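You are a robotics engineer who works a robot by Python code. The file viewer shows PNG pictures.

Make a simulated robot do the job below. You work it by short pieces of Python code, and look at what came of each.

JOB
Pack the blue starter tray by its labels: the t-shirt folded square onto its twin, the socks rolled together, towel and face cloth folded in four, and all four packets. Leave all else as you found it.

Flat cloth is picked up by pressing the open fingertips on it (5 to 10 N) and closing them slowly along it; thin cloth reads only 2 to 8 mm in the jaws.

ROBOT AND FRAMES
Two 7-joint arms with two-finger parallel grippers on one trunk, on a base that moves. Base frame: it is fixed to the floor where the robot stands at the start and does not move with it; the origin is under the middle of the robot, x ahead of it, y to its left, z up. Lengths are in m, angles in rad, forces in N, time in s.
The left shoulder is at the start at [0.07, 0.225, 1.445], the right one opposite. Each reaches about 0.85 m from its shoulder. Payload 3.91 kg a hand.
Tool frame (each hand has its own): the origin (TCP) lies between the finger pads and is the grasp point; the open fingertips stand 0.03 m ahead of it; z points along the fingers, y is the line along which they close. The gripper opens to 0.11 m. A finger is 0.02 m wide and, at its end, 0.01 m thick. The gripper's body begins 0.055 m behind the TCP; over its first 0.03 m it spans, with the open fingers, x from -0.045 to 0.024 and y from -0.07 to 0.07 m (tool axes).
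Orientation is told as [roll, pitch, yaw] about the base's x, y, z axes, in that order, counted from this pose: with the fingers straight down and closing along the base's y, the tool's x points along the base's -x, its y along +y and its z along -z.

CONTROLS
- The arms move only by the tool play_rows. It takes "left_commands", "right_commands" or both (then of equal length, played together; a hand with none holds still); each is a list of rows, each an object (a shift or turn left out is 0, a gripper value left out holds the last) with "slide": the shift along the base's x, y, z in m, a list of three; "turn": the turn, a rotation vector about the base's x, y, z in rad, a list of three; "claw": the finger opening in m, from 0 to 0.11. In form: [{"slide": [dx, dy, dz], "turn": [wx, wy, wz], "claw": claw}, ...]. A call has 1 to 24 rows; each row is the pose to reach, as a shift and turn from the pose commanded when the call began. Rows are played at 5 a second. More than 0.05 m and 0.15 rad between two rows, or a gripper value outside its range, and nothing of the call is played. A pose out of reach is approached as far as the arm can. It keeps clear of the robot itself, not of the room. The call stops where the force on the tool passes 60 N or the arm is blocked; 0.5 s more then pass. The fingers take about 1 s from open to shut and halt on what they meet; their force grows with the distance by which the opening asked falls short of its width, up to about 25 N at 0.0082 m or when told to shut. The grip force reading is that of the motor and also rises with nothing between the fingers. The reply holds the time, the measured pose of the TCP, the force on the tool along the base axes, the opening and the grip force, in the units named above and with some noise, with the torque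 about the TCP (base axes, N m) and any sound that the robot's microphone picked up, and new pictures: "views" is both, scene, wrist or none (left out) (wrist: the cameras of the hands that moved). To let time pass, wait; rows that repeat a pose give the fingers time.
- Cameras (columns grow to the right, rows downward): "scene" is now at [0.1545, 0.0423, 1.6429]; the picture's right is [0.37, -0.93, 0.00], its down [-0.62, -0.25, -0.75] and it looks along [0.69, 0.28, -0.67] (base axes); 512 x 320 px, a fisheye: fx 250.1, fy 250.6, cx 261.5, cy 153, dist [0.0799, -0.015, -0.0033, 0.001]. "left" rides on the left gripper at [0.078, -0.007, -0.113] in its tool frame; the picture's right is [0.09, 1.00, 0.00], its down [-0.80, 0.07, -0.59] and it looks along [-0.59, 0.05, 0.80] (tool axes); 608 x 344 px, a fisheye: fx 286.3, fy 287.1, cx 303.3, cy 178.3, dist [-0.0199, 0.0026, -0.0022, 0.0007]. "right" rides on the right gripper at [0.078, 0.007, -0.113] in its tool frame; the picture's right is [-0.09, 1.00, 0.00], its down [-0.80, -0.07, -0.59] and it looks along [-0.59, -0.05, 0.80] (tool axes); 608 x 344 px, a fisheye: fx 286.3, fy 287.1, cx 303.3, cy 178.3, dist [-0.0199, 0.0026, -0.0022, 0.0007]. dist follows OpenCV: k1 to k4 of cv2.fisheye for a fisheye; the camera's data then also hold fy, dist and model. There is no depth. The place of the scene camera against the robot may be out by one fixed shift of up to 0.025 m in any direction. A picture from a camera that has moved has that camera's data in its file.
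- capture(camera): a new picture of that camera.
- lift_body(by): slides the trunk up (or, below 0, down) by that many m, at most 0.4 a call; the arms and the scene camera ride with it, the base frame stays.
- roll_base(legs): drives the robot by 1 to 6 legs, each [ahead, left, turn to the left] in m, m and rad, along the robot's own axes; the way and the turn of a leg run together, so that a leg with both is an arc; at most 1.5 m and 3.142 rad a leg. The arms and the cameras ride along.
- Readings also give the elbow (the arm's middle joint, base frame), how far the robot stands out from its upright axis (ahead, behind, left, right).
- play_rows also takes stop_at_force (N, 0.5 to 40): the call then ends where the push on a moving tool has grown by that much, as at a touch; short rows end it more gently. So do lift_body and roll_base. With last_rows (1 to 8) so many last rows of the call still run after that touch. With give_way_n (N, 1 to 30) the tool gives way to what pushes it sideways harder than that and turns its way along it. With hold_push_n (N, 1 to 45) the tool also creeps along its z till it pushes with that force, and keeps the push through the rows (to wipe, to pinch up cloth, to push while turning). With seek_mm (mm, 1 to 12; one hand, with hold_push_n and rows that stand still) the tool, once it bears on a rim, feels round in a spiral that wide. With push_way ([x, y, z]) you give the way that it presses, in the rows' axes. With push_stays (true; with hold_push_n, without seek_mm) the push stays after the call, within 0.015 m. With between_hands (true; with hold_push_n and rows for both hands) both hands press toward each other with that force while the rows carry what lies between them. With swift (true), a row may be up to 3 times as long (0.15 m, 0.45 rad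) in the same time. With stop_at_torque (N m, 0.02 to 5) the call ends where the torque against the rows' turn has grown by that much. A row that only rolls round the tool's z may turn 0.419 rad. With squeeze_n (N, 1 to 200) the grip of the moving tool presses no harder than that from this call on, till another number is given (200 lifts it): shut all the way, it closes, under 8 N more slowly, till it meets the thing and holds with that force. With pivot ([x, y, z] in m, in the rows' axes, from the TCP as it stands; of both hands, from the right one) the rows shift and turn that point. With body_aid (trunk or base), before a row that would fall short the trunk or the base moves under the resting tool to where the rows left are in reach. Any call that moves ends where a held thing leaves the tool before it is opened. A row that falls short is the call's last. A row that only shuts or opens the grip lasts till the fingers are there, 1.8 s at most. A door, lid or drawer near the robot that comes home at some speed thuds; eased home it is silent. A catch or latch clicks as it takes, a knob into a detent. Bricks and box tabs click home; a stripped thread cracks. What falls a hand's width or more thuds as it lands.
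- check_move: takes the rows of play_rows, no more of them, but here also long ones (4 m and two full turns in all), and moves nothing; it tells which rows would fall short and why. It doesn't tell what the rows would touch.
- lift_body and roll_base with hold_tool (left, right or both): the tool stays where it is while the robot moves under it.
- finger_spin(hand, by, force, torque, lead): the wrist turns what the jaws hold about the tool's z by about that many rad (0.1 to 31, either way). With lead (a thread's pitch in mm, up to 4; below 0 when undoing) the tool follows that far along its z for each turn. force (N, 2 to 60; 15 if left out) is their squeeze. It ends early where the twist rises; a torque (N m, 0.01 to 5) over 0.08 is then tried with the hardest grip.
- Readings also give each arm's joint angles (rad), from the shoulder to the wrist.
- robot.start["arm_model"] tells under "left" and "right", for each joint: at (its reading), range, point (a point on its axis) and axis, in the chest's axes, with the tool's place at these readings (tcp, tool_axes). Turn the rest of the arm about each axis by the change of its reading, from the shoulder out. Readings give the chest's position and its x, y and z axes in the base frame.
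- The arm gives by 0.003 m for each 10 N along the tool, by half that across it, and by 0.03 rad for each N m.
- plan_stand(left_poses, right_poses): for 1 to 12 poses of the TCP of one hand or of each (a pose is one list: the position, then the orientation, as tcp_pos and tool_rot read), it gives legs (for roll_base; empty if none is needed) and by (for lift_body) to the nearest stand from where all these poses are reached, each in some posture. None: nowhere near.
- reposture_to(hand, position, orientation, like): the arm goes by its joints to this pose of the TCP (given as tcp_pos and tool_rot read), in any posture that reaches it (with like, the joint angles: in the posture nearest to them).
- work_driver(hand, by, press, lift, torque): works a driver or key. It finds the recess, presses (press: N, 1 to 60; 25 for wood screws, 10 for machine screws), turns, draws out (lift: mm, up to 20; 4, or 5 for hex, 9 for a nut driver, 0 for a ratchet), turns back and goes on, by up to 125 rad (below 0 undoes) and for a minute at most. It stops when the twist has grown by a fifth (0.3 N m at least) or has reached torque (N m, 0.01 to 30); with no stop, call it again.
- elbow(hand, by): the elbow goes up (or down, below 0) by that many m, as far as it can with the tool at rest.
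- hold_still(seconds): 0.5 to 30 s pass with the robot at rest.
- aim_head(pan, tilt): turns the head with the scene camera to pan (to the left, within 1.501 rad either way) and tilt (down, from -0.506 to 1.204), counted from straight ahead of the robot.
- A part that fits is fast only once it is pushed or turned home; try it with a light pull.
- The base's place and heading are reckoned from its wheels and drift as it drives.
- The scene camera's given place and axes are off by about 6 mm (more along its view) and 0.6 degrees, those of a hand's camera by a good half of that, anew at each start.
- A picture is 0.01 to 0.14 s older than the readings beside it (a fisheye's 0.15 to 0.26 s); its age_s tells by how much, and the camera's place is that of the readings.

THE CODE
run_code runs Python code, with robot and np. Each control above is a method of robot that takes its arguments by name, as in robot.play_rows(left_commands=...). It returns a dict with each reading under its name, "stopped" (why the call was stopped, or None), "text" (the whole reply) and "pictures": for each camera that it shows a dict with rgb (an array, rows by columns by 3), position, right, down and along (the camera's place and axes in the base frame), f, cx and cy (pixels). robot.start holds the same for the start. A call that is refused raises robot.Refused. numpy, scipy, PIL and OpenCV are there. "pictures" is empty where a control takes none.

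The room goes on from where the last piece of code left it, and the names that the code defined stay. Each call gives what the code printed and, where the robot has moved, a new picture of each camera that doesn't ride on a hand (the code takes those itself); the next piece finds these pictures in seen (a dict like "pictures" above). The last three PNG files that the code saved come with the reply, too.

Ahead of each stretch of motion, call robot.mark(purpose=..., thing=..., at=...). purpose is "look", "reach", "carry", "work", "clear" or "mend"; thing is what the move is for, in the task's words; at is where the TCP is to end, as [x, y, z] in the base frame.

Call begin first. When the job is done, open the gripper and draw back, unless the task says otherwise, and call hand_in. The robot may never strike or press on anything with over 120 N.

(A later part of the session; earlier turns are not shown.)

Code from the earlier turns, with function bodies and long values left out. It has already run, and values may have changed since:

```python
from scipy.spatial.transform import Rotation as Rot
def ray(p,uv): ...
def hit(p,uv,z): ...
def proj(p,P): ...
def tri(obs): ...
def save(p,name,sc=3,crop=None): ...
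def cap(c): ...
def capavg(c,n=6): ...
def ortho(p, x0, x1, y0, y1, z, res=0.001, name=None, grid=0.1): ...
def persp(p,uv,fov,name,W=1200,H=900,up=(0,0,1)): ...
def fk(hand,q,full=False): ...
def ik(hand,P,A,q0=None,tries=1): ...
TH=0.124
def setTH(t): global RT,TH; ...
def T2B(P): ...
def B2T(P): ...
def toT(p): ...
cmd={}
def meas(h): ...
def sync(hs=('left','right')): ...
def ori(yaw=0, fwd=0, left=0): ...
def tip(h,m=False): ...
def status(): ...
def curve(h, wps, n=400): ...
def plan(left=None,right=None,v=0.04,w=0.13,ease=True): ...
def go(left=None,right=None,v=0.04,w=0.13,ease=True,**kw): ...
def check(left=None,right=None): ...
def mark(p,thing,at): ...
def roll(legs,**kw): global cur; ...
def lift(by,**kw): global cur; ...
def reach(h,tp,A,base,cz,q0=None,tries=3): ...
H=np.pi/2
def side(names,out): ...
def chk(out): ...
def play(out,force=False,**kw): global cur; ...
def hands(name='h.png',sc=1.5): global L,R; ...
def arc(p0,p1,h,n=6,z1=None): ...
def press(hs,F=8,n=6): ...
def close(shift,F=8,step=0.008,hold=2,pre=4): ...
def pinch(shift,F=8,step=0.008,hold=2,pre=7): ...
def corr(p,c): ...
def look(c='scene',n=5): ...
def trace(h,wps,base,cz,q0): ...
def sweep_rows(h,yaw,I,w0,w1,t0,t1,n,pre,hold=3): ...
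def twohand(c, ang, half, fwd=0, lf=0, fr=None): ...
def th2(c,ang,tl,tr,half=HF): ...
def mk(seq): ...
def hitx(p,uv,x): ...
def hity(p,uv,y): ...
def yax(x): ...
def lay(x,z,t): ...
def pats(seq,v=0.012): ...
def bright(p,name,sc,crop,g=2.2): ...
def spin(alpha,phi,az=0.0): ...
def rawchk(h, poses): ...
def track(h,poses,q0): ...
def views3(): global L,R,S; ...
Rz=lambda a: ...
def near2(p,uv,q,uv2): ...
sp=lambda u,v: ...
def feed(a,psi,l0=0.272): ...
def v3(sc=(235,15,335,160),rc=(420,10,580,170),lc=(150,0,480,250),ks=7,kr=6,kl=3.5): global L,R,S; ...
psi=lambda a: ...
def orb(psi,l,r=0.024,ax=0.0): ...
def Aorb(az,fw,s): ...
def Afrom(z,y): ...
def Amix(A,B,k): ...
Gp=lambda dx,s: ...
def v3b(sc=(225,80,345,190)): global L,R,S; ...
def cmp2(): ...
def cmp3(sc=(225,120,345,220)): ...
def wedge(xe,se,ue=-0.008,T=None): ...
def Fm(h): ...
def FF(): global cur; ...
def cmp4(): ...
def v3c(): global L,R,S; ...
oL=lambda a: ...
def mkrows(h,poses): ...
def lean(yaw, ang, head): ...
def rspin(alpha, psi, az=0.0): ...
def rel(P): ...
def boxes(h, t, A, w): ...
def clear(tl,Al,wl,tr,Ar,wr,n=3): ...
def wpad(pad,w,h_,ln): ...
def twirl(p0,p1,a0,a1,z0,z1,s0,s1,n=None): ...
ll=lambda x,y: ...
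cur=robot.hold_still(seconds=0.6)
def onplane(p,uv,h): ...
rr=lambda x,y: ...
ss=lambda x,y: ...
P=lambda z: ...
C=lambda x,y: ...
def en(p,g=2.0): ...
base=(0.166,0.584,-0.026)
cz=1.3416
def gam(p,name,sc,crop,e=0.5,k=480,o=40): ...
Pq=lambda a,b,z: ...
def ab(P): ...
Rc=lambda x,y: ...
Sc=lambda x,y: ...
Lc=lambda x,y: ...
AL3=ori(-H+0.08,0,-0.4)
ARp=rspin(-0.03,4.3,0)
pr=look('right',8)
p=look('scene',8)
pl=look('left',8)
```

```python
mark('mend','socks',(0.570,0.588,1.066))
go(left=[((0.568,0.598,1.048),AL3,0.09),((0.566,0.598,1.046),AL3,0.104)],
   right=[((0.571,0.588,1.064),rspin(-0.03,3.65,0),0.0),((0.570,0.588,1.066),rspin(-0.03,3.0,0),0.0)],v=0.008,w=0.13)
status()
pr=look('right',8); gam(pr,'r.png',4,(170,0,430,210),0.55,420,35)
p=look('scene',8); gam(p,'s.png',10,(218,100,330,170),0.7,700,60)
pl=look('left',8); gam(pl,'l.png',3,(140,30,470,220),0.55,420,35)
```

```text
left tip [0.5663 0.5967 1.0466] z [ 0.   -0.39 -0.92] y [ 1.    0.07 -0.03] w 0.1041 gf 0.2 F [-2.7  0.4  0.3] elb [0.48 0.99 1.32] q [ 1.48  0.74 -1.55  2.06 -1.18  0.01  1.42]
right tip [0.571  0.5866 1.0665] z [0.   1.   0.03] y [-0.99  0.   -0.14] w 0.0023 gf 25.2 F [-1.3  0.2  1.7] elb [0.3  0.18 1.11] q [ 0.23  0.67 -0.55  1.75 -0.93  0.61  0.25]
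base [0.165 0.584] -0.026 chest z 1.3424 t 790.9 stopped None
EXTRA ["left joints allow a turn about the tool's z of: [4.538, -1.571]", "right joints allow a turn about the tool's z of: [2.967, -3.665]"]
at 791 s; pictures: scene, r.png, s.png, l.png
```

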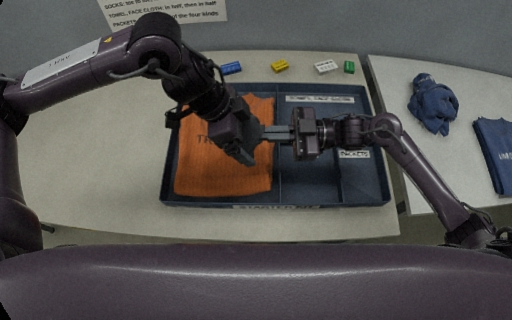

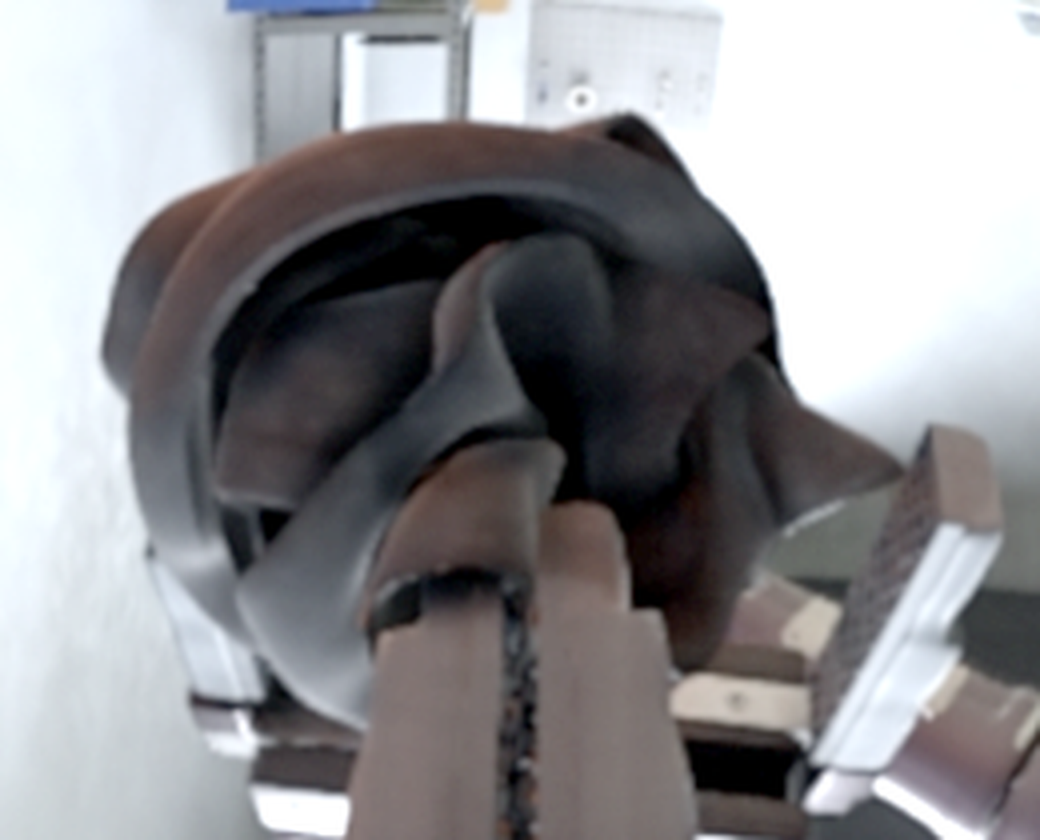

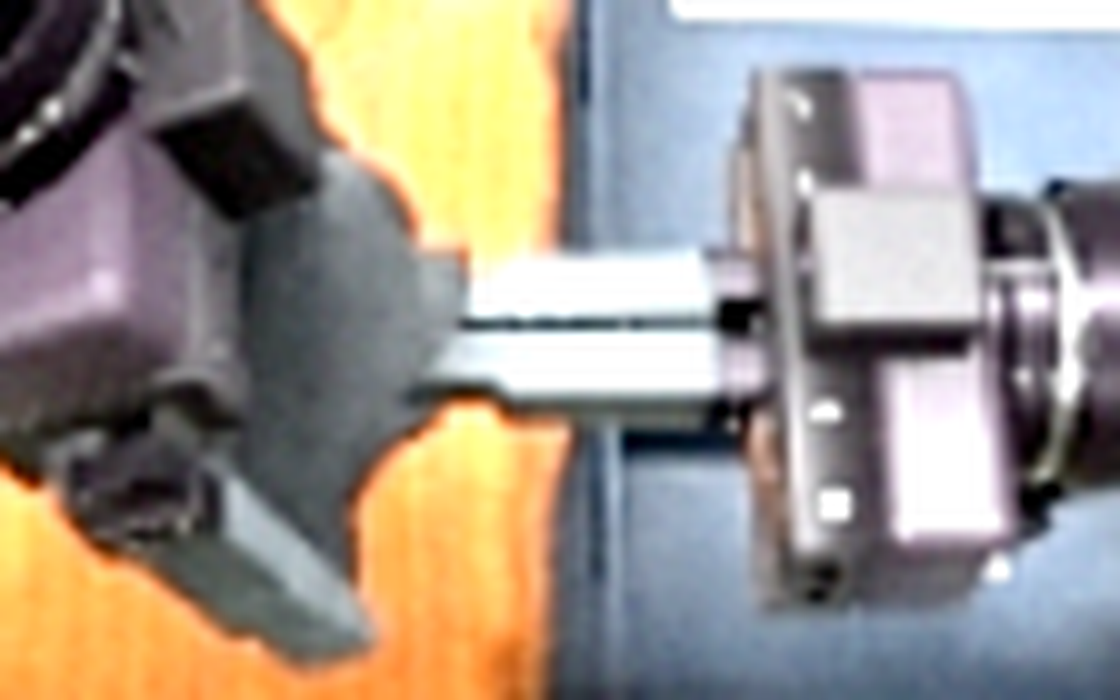

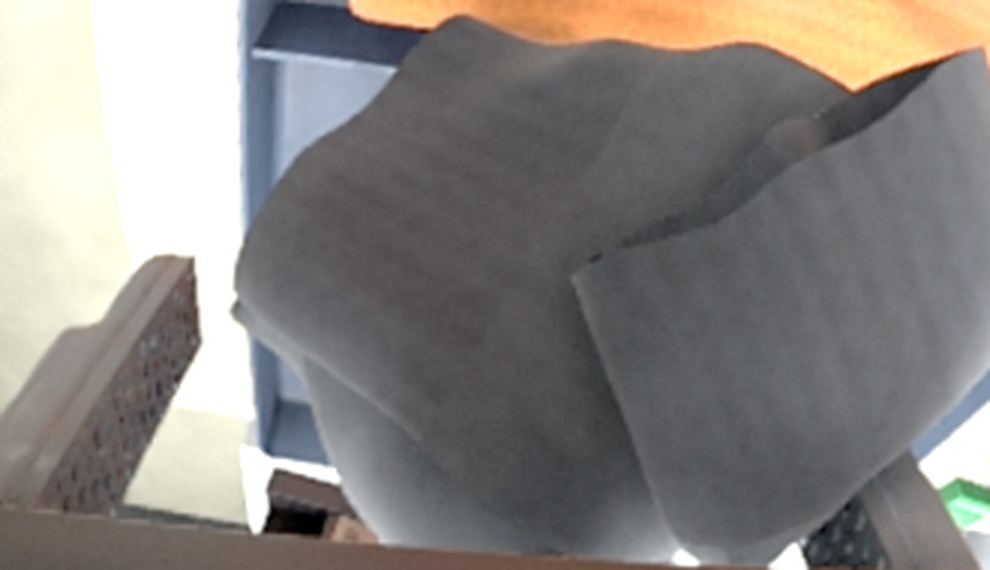

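```python
Ry=lambda a:Rot.from_rotvec([0,-a,0]).as_matrix()
AL4=Ry(0.5)@AL3
print(np.round(AL4[:,2],2),reach('left',(0.582,0.598,1.042),AL4,base,cz,cur['left_joint angles'],1))
print(clear((0.582,0.598,1.042),AL4,0.012,(0.570,0.586,1.064),rspin(-0.03,5.4,0),0.003,4))
mark('mend','socks',(0.570,0.586,1.064))
go(left=[((0.570,0.598,1.045),Ry(0.1)@AL3,0.095),((0.576,0.598,1.043),Ry(0.3)@AL3,0.085),((0.582,0.598,1.042),AL4,0.075)],
   right=[((0.570,0.586,1.065),rspin(-0.03,3.8,0),0.0),((0.570,0.586,1.064),rspin(-0.03,4.6,0),0.0),((0.570,0.586,1.064),rspin(-0.03,5.4,0),0.0)],v=0.008,w=0.14)
status()
pr=look('right',8); gam(pr,'r.png',4,(170,0,430,210),0.55,420,35)
p=look('scene',8); gam(p,'s.png',10,(218,100,330,170),0.7,700,60)
pl=look('left',8); gam(pl,'l.png',3,(140,10,490,220),0.55,420,35)
```

```text
[ 0.44 -0.39 -0.81] (np.float64(0.0), array([ 1.42,  0.82, -1.65,  2.31, -0.96, -0.61,  1.27]), array([0.46, 1.01, 1.31]))
[(0.005, 'Lf2', 'Rf2'), (0.008, 'Lf1', 'Rf1'), (0.009, 'Lf1', 'Rf2'), (0.012, 'Lf2', 'Rf1')]
left tip [0.5819 0.5971 1.0422] z [ 0.44 -0.39 -0.81] y [0.89 0.07 0.45] w 0.076 gf 0.2 F [-2.   2.1  1.2] elb [0.46 1.   1.31] q [ 1.43  0.81 -1.66  2.32 -0.96 -0.62  1.28]
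right tip [0.5702 0.5848 1.0641] z [-0.    1.    0.03] y [ 0.63 -0.02  0.77] w 0.0023 gf 24.8 F [-2.1  0.2  1. ] elb [0.28 0.22 1.08] q [ 0.14  0.48 -0.31  1.69 -1.22  0.48  2.51]
base [0.165 0.584] -0.026 chest z 1.3425 t 795.3 stopped None
EXTRA ["left joints allow a turn about the tool's z of: [4.538, -1.745]", "right joints allow a turn about the tool's z of: [0.524, -6.109]"]
at 795 s; pictures: scene, r.png, s.png, l.png
```

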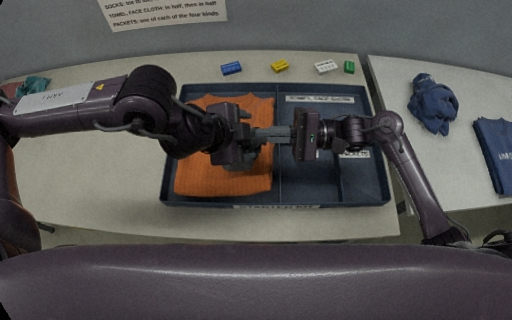

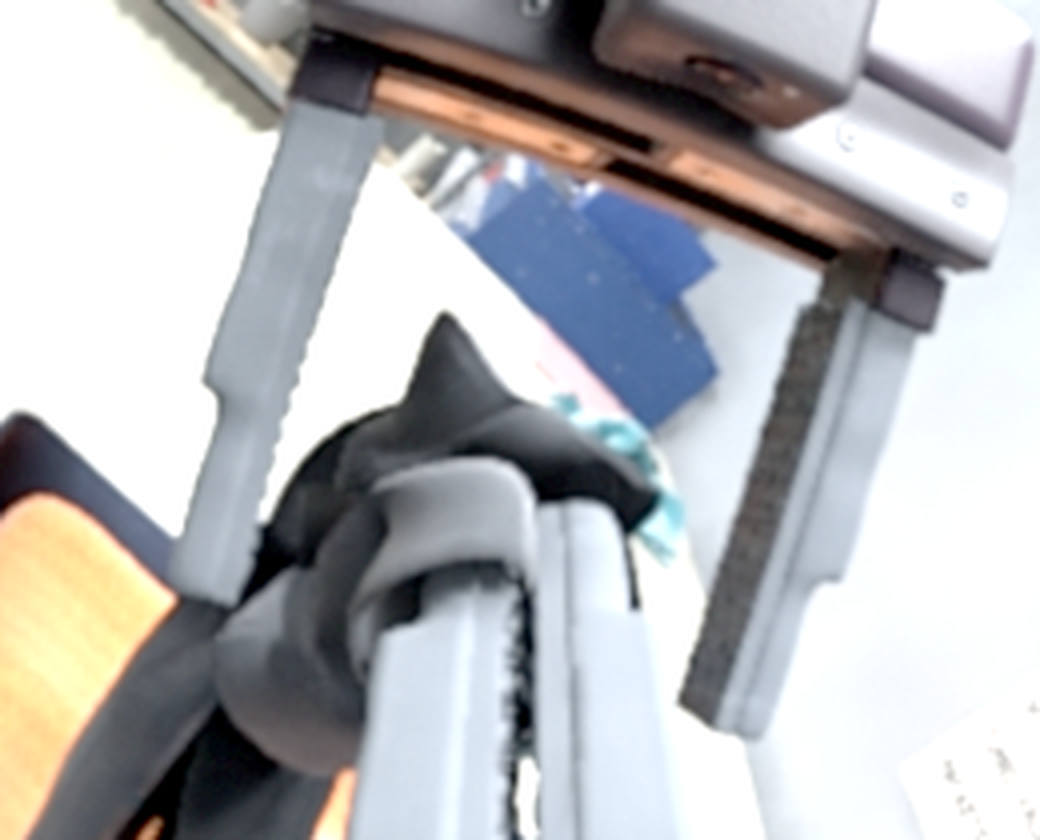

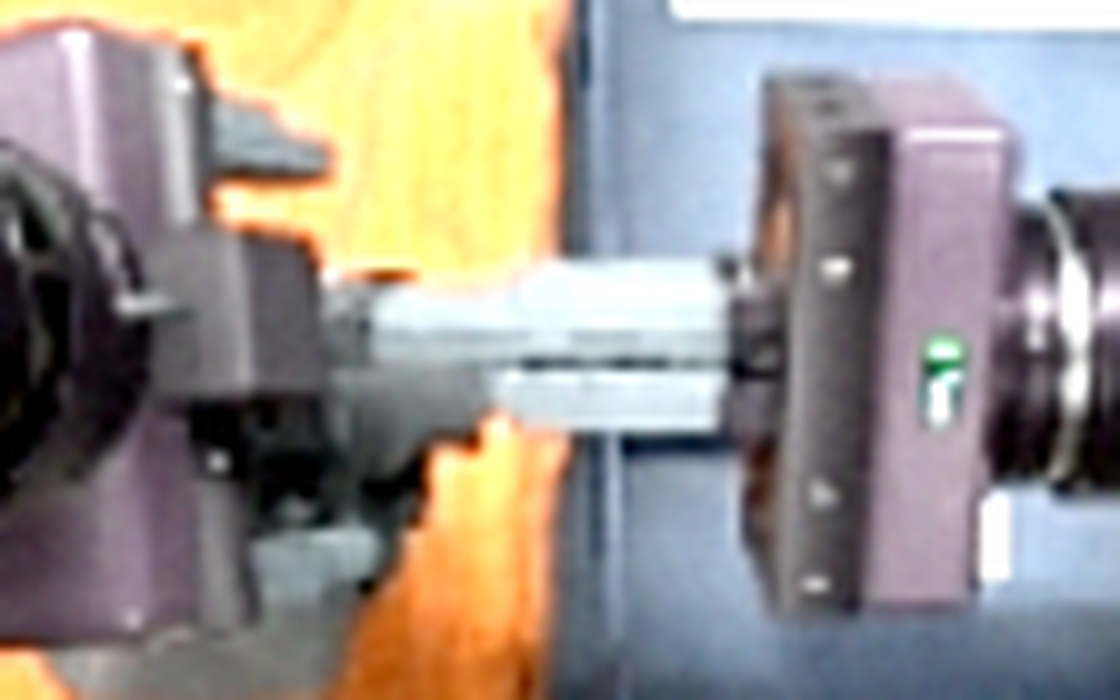

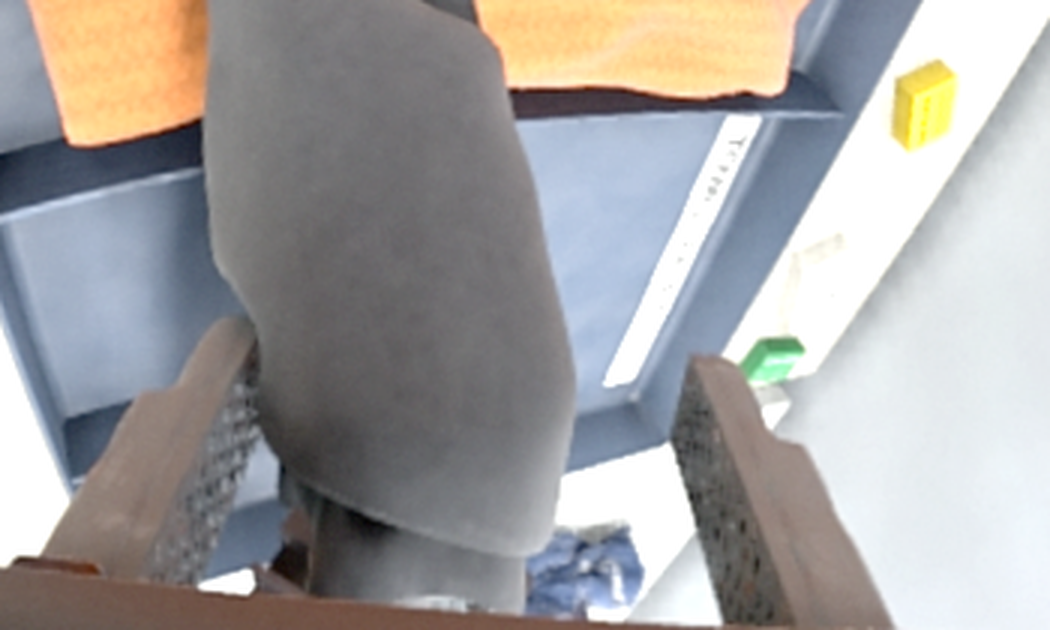

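```python
gam(pl,'l.png',1.8,None,0.6,380,30); gam(pr,'r.png',1.8,None,0.6,380,30); gam(p,'s.png',6,(170,90,330,230),0.7,650,50)
```

```text
at 795 s; pictures: l.png, r.png, s.png
```

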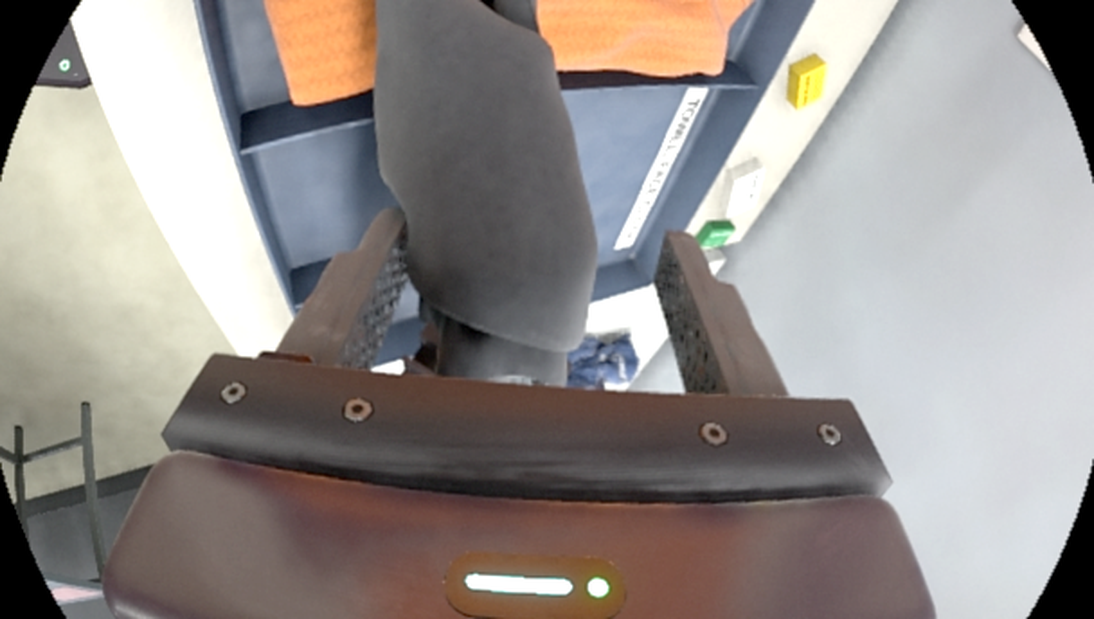

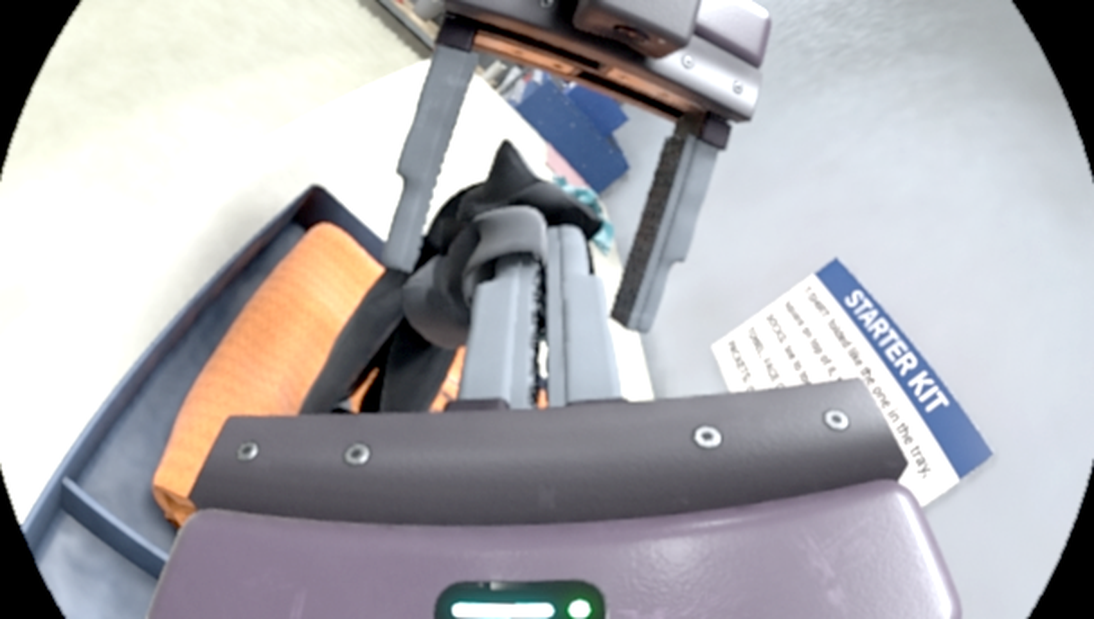

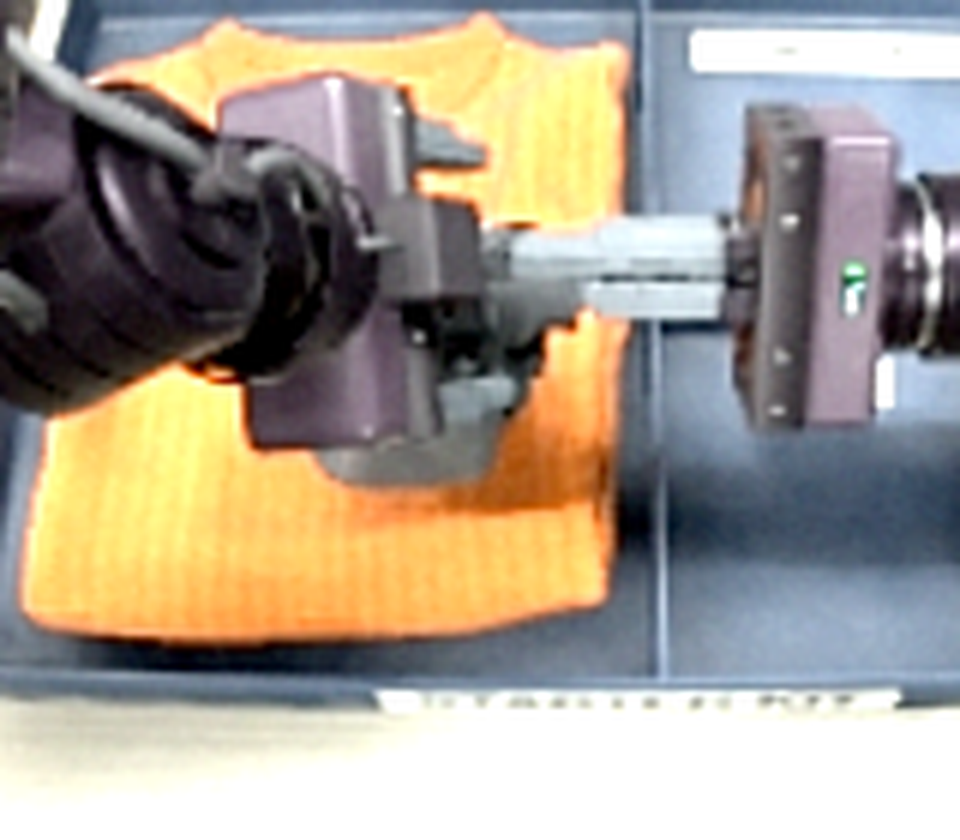

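```python
mark('mend','socks',(0.60,0.584,1.21))
ARh=cmd['right'][1]
go(left=[((0.574,0.602,1.040),AL4,0.05),((0.568,0.602,1.038),AL4,0.026)],right=[((0.570,0.584,1.064),None,0.0),((0.570,0.584,1.064),None,0.0)],v=0.01,ease=False)
d=np.array([0.05,0,0.15])
print(reach('left',tip('left')+d,AL4,base,cz,cur['left_joint angles'],1),reach('right',tip('right')+d,ARh,base,cz,cur['right_joint angles'],1))
go(left=[(tip('left')+[0.0,0,0.06],None),(tip('left')+d,None)],right=[(tip('right')+[0,0,0.06],None,0.0),(tip('right')+d,None,0.0)],v=0.025)
status()
p=look('scene',8); gam(p,'s.png',3,(100,40,400,260),0.7,550,40)
pl=look('left',8); gam(pl,'l.png',1.6,None,0.6,380,30)
pr=look('right',8); gam(pr,'r.png',1.6,None,0.6,380,30)
```

```text
(np.float64(0.0), array([ 1.75,  0.79, -1.41,  2.26, -1.26, -0.17,  1.49]), array([0.46, 1.  , 1.39])) (np.float64(0.0), array([ 0.41,  0.43, -0.2 ,  1.81, -1.27,  0.41,  2.93]), array([0.35, 0.23, 1.1 ]))
left tip [0.6188 0.6018 1.1888] z [ 0.44 -0.39 -0.81] y [0.89 0.08 0.45] w 0.0261 gf 2.1 F [0.5 4.4 1.1] elb [0.47 1.   1.38] q [ 1.74  0.78 -1.39  2.27 -1.29 -0.17  1.5 ]
right tip [0.6204 0.5823 1.2141] z [-0.01  1.    0.03] y [ 0.63 -0.02  0.77] w 0.0023 gf 25.0 F [-4.1 -0.7  0.4] elb [0.35 0.23 1.1 ] q [ 0.41  0.44 -0.19  1.82 -1.27  0.42  2.92]
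base [0.165 0.584] -0.026 chest z 1.3426 t 798.3 stopped None
EXTRA ["left joints allow a turn about the tool's z of: [4.538, -1.571]", "right joints allow a turn about the tool's z of: [0.0, -6.283]"]
at 800 s; pictures: scene, s.png, l.png, r.png
```

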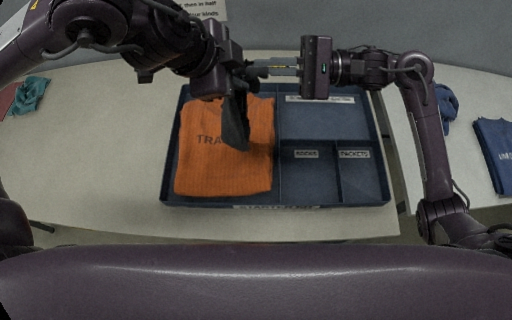

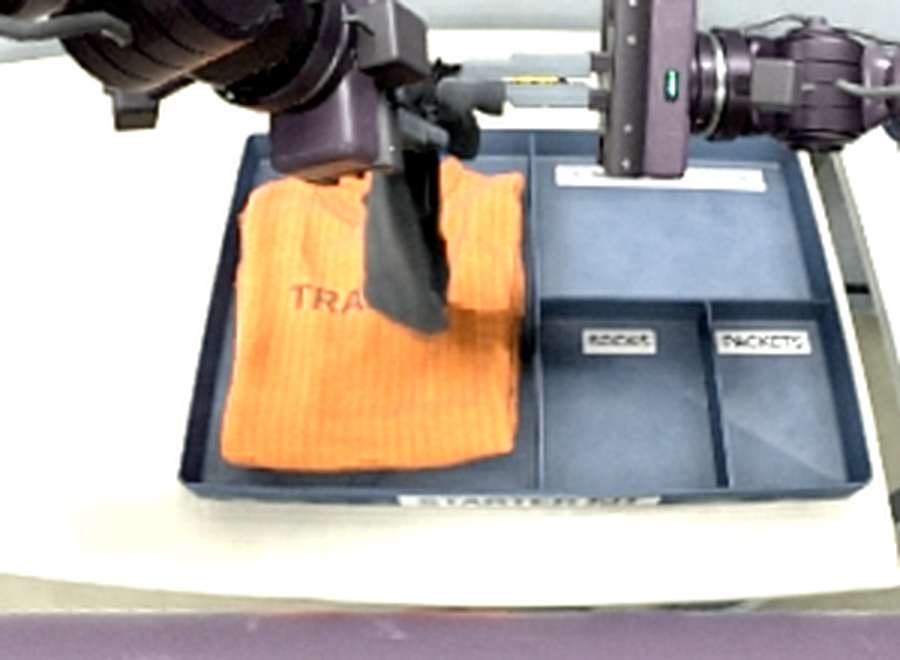

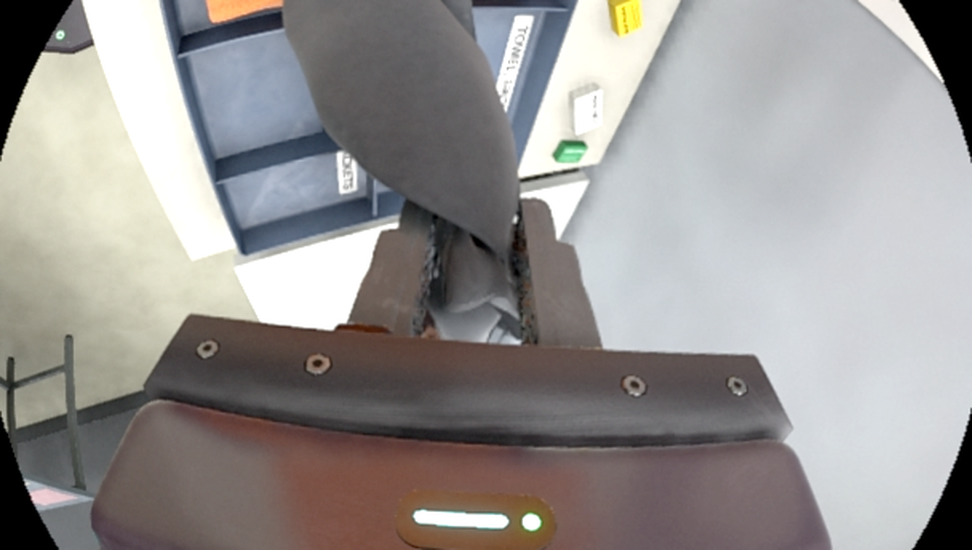

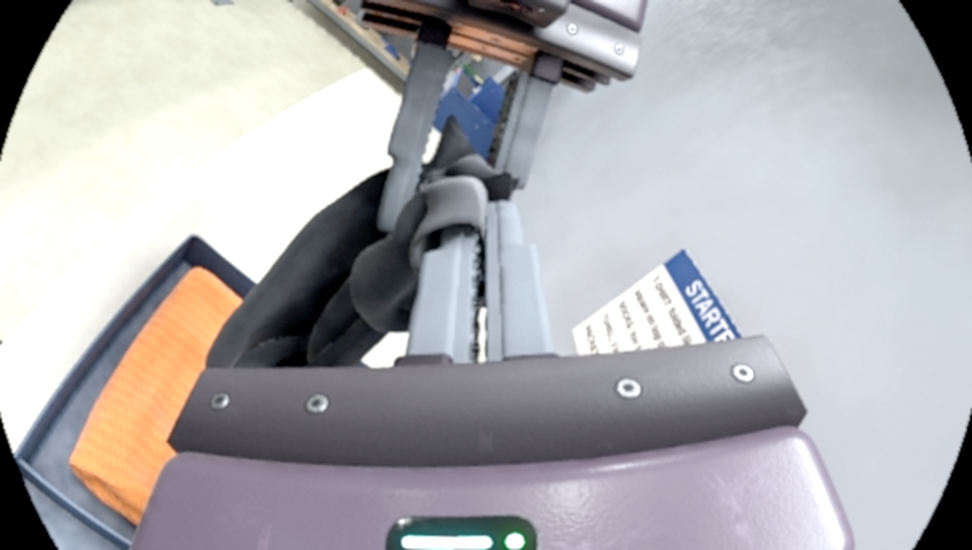

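```python
mark('mend','socks',(0.69,1.30,1.21))
roll([[0.055,0.72,0.0]])
status()
b=cur['robot x, y, heading']; base=(*B2T([b[0],b[1],0])[:2],b[2]-TH); cz=cur['chest position'][2]
p=look('scene',12); gam(p,'s.png',2,None,0.7,450,30)
gam(p,'s2.png',7,(190,40,320,170),0.7,650,50)
```

```text
left tip [0.6928 1.3255 1.1884] z [ 0.44 -0.39 -0.81] y [0.89 0.07 0.45] w 0.0261 gf 1.6 F [0.8 3.8 1.5] elb [0.54 1.72 1.38] q [ 1.74  0.78 -1.39  2.27 -1.29 -0.18  1.5 ]
right tip [0.6938 1.3063 1.2142] z [0.   1.   0.03] y [ 0.63 -0.03  0.77] w 0.0023 gf 25.0 F [-4.  -0.5  1.8] elb [0.42 0.95 1.1 ] q [ 0.41  0.44 -0.19  1.82 -1.27  0.42  2.93]
base [0.238 1.311] -0.033 chest z 1.3426 t 804.7 stopped None
at 806 s; pictures: scene, s.png, s2.png
```

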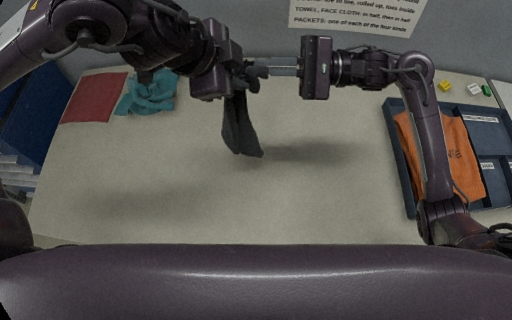

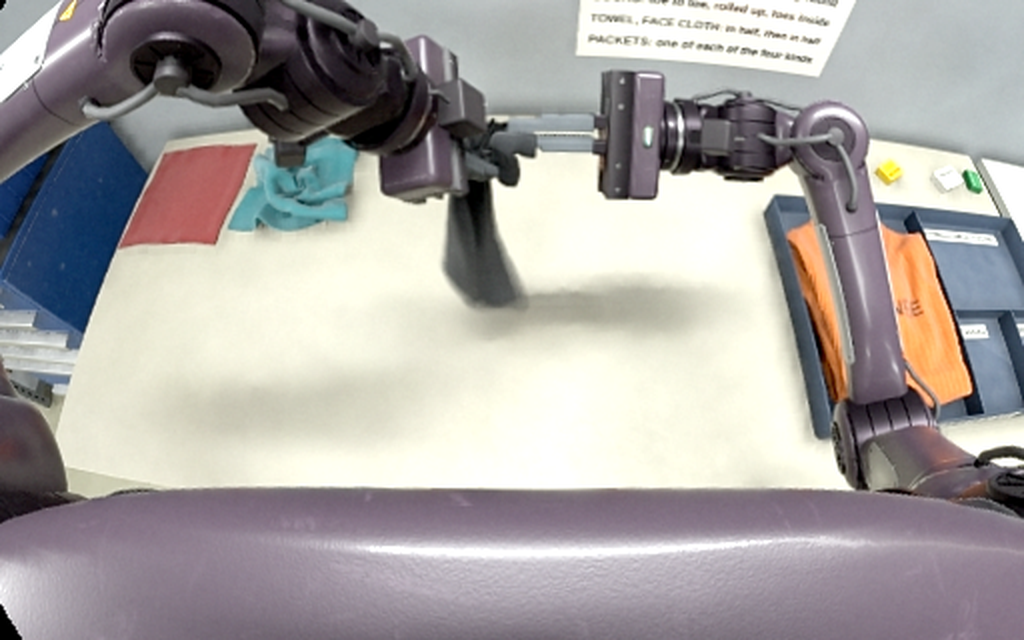

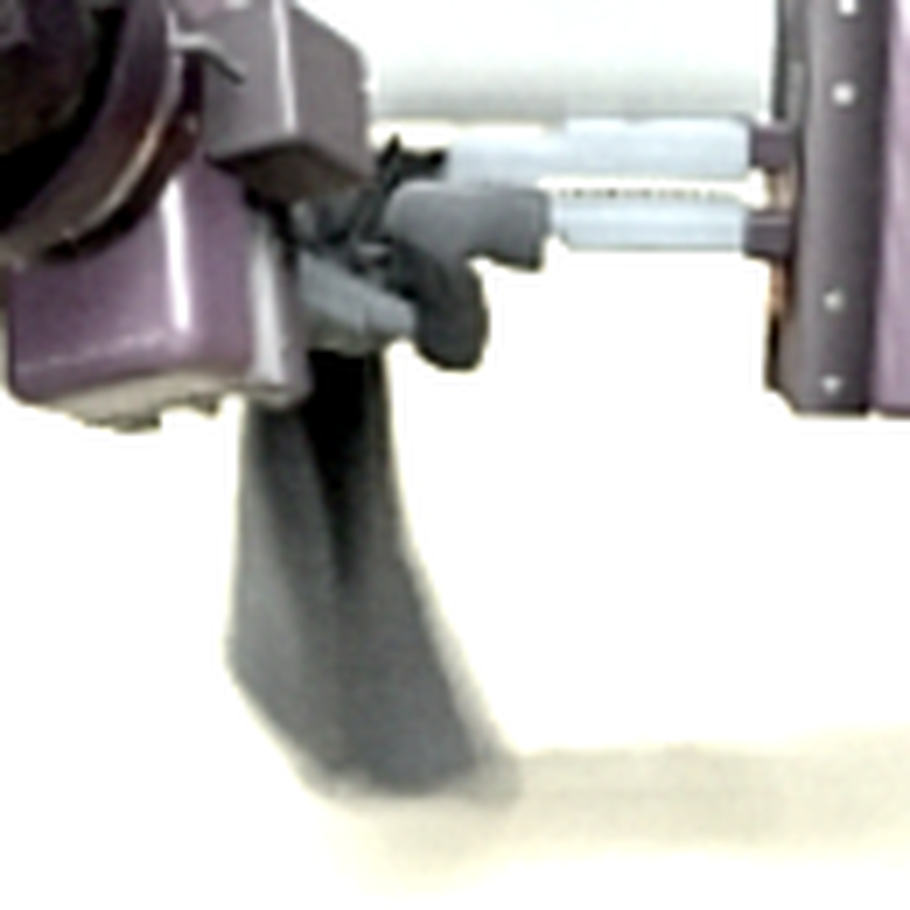

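```python
mark('mend','socks',(0.66,1.306,1.13))
tl=tip('left'); tr=tip('right'); d=np.array([-0.03,0,-0.085])
go(left=[(tl+d*0.5,None,0.026),(tl+d,None,0.026)],right=[(tr+d*0.5,None,0.0),(tr+d,None,0.0)],v=0.03)
tl=tip('left')
go(left=[(tl,None,0.06),(tl+[-0.012,0.03,0.03],None,0.09),(tl+[-0.01,0.11,0.04],ori(-H,0.2,-0.4),0.07),((0.66,1.52,1.06),ori(-H,0,-0.45),0.05)],v=0.03)
status()
p=look('scene',6); gam(p,'s.png',6,(190,60,330,200),0.7,650,50)
pl=look('left',6); gam(pl,'l.png',1.8,None,0.6,380,30)
```

```text
left tip [0.6602 1.5192 1.0605] z [-0.   -0.44 -0.9 ] y [ 1.  0. -0.] w 0.0491 gf 0.0 F [-1.7  1.4  0.2] elb [0.42 1.81 1.33] q [ 1.47  1.31 -1.49  2.04 -1.24  0.29  0.8 ]
right tip [0.6633 1.3068 1.1294] z [0.01 1.   0.03] y [ 0.63 -0.03  0.77] w 0.0023 gf 25.4 F [-1.   0.2  0.2] elb [0.37 0.95 1.08] q [ 0.22  0.47 -0.24  1.79 -1.24  0.45  2.7 ]
base [0.238 1.311] -0.033 chest z 1.3424 t 811.7 stopped None
EXTRA ["left joints allow a turn about the tool's z of: [3.84, -2.094]"]
at 812 s; pictures: scene, s.png, l.png
```

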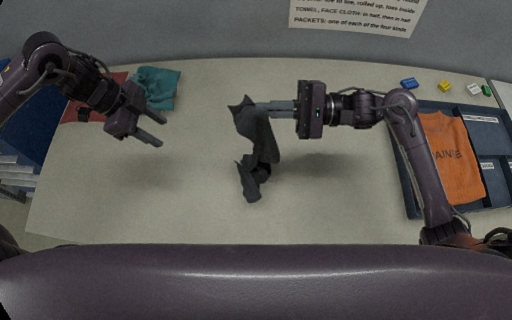

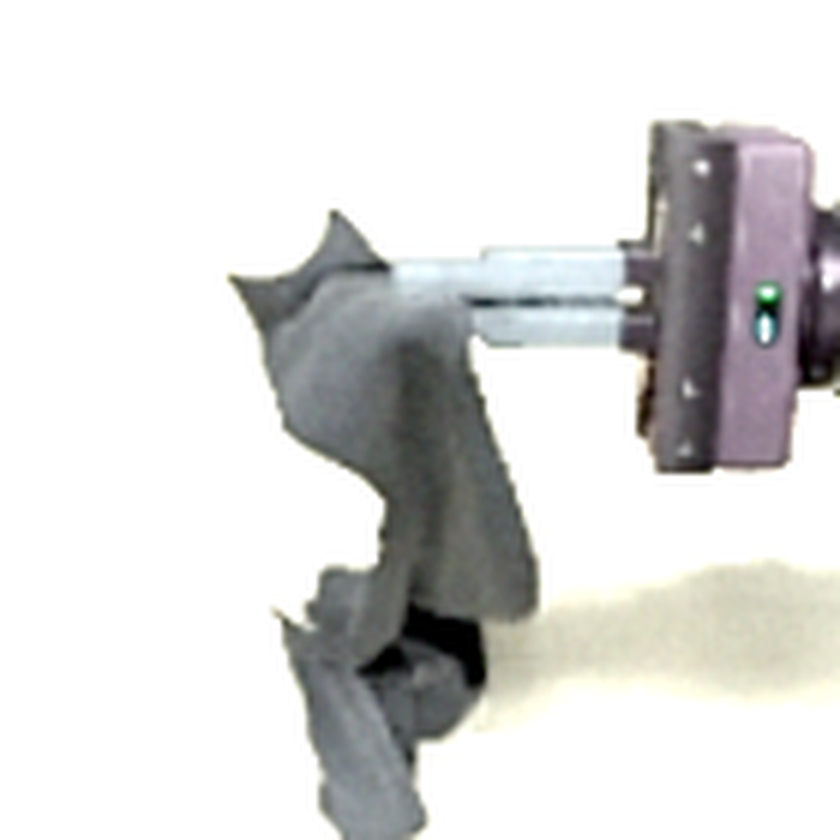

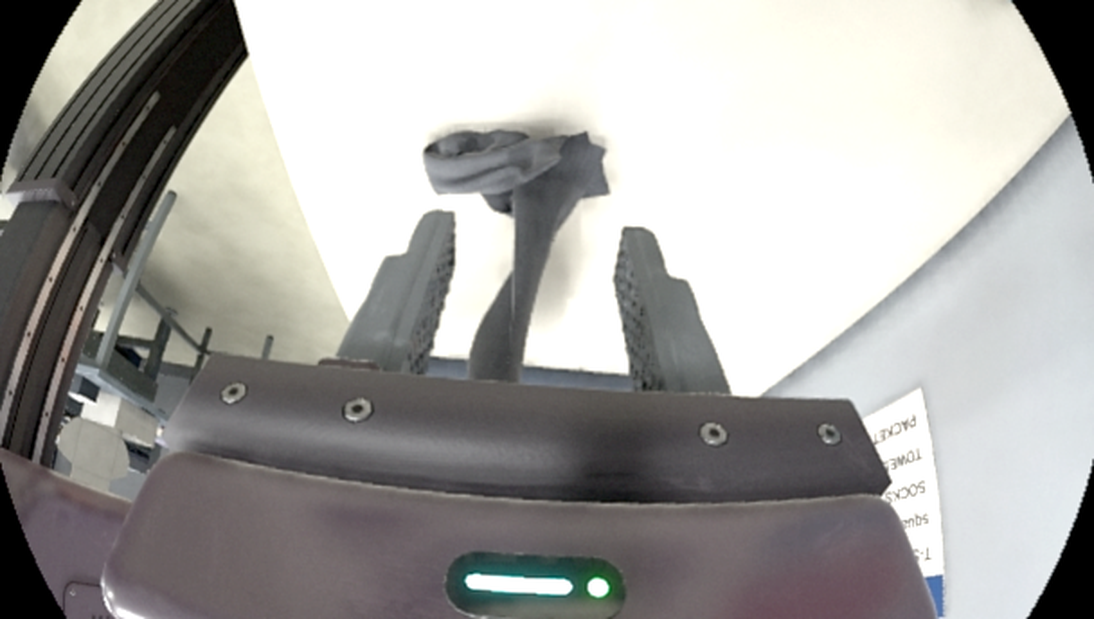

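```python
cz=cur['chest position'][2]
path=[((0.68,1.28,1.20),rspin(0.0,4.7,-0.3)),((0.72,1.20,1.24),rspin(0.05,3.9,-0.8)),((0.76,1.10,1.24),rspin(0.1,np.pi,-1.3))]
T=track('right',path,cur['right_joint angles'])
for r in T: print(np.round(r[0],2),round(r[1],4),np.round(r[2],2))
path2=[((0.76,1.10,1.15),rspin(0.15,2.9,-1.5)),((0.77,1.20,1.0),rspin(0.25,2.3,-1.6)),((0.79,1.32,0.90),rspin(0.35,1.8,-1.7)),((0.80,1.42,0.865),rspin(0.4,H,-1.8))]
for r in track('right',path2,T[-1][0]): print(np.round(r[0],2),round(r[1],4),np.round(r[2],2))
```

```text
[ 0.08  0.53 -0.06  2.12 -1.02  0.23  2.32] 0.0 [0.33 0.93 1.08]
[-0.11  0.58  0.15  2.38 -0.77 -0.16  1.7 ] 0.0 [0.28 0.92 1.09]
[-0.22  0.64  0.15  2.45 -0.38 -0.57  0.87] 0.0 [0.26 0.9  1.11]
[-0.34  0.47 -0.21  2.37  0.23 -0.57  0.03] 0.0 [0.22 0.95 1.08]
[-0.2   0.2  -0.66  1.92  0.69 -0.33 -0.86] 0.0 [0.25 1.03 1.05]
[ 0.01 -0.19 -0.81  1.27  0.91 -0.16 -1.3 ] 0.0 [0.32 1.15 1.05]
[ 0.65 -0.37 -1.9   0.56  0.78 -1.13 -0.27] 0.0 [0.46 1.2  1.12]
at 812 s; pictures: none, as the robot has not moved
```

```python
mark('mend','socks',(0.78,1.14,1.25))
path=[((0.68,1.29,1.21),rspin(0.0,4.7,-0.3),0.0),((0.73,1.22,1.25),rspin(0.05,3.9,-0.8),0.0),((0.78,1.14,1.25),rspin(0.1,np.pi,-1.3),0.0)]
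go(right=path[:2],v=0.03,ease=False); go(right=path[2:],v=0.03)
status()
robot.hold_still(seconds=1.0)
p=look('scene',6); gam(p,'s.png',5,(190,20,390,220),0.7,650,50)
pl=look('left',8); gam(pl,'l.png',4,(200,30,420,200),0.6,420,30)
```

```text
left tip [0.66   1.519  1.0605] z [-0.   -0.44 -0.9 ] y [ 1.  0. -0.] w 0.0491 gf 0.0 F [-0.6  0.7  1.1] elb [0.42 1.81 1.33] q [ 1.47  1.31 -1.49  2.04 -1.24  0.29  0.8 ]
right tip [0.7793 1.1403 1.2495] z [ 0.96  0.27 -0.1 ] y [-0.27  0.96  0.  ] w 0.0023 gf 25.4 F [-0.4 -0.1 -0.4] elb [0.31 0.9  1.1 ] q [-0.04  0.65 -0.09  2.43 -0.25 -0.71  0.81]
base [0.238 1.311] -0.033 chest z 1.3424 t 817.3 stopped None
EXTRA ["right joints allow a turn about the tool's z of: [2.618, -4.189]"]
at 820 s; pictures: scene, s.png, l.png
```

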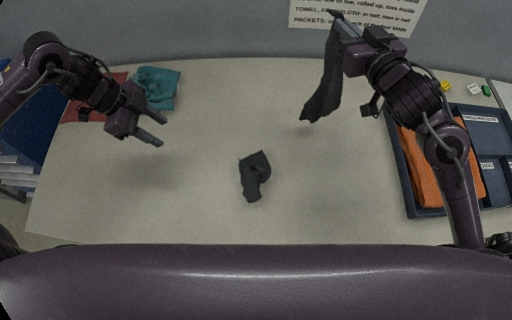

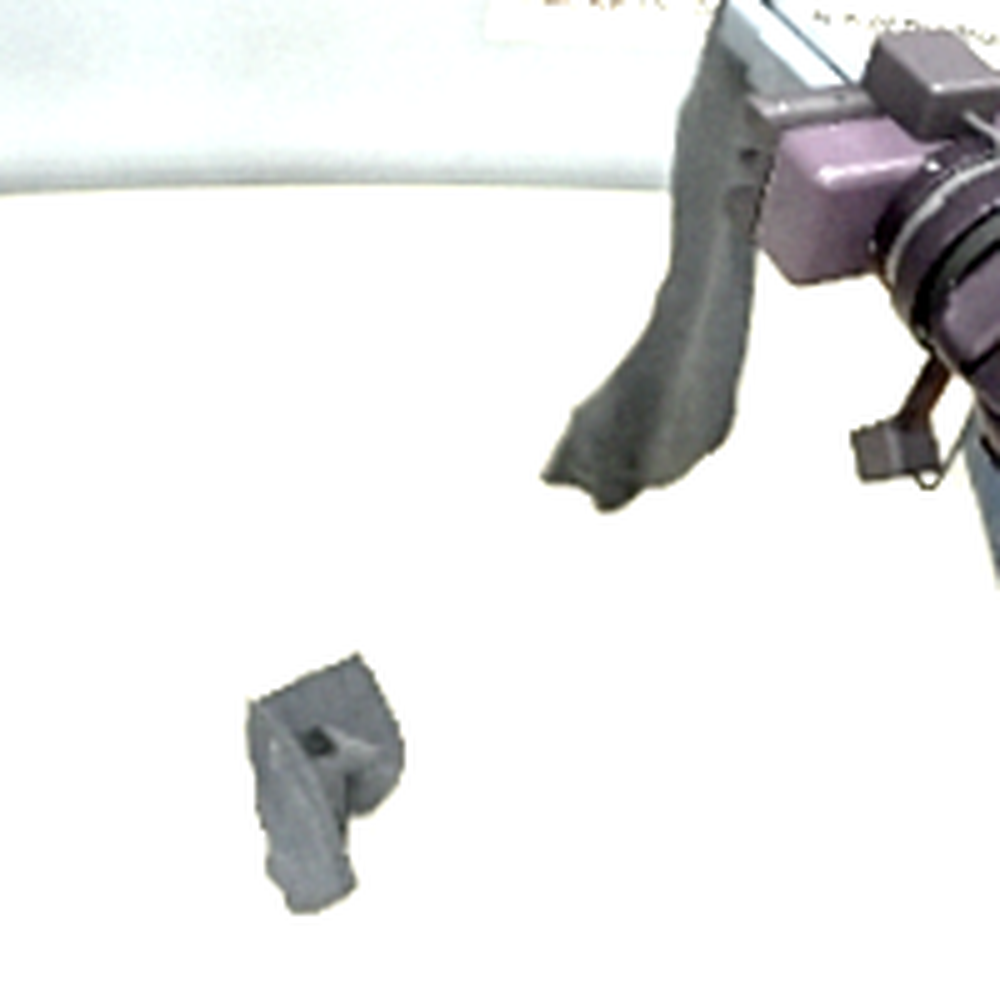

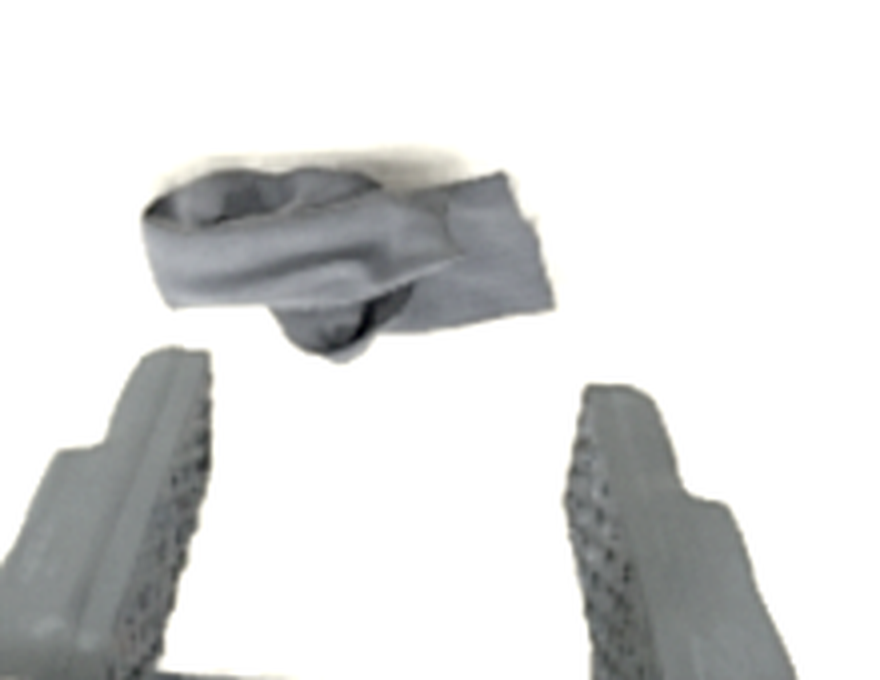

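```python
pl=look('left',20); p=look('scene',20)
gam(pl,'l.png',9,(228,60,345,128),0.8,520,40)
gam(p,'s.png',14,(228,142,282,210),0.8,800,70)
pr=look('right',8); gam(pr,'r.png',1.8,None,0.6,380,30)
Lc=lambda x,y:(200+x/4-0.5,30+y/4-0.5); Sc=lambda x,y:(190+x/5-0.5,20+y/5-0.5)
for nm,a,b in [('toe c1',(462,262),(252,703)),('toe c1b',(462,262),(275,745)),('toe c2',(452,205),(252,703)),('fold1',(170,307),(355,885)),('fold2',(143,215),(295,910)),('cuff1',(555,307),(358,655)),('cuff2',(505,173),(255,708))]:
    P_,e=near2(pl,Lc(*a),p,Sc(*b)); print(nm,np.round(P_,3),round(e,3))
```

```text
toe c1 [0.681 1.36  0.864] 0.006
toe c1b [0.673 1.345 0.844] 0.026
toe c2 [0.683 1.364 0.844] 0.009
fold1 [0.571 1.305 0.849] 0.0
fold2 [0.561 1.34  0.833] 0.003
cuff1 [0.729 1.297 0.825] 0.002
cuff2 [0.698 1.362 0.816] 0.002
at 820 s; pictures: l.png, s.png, r.png
```

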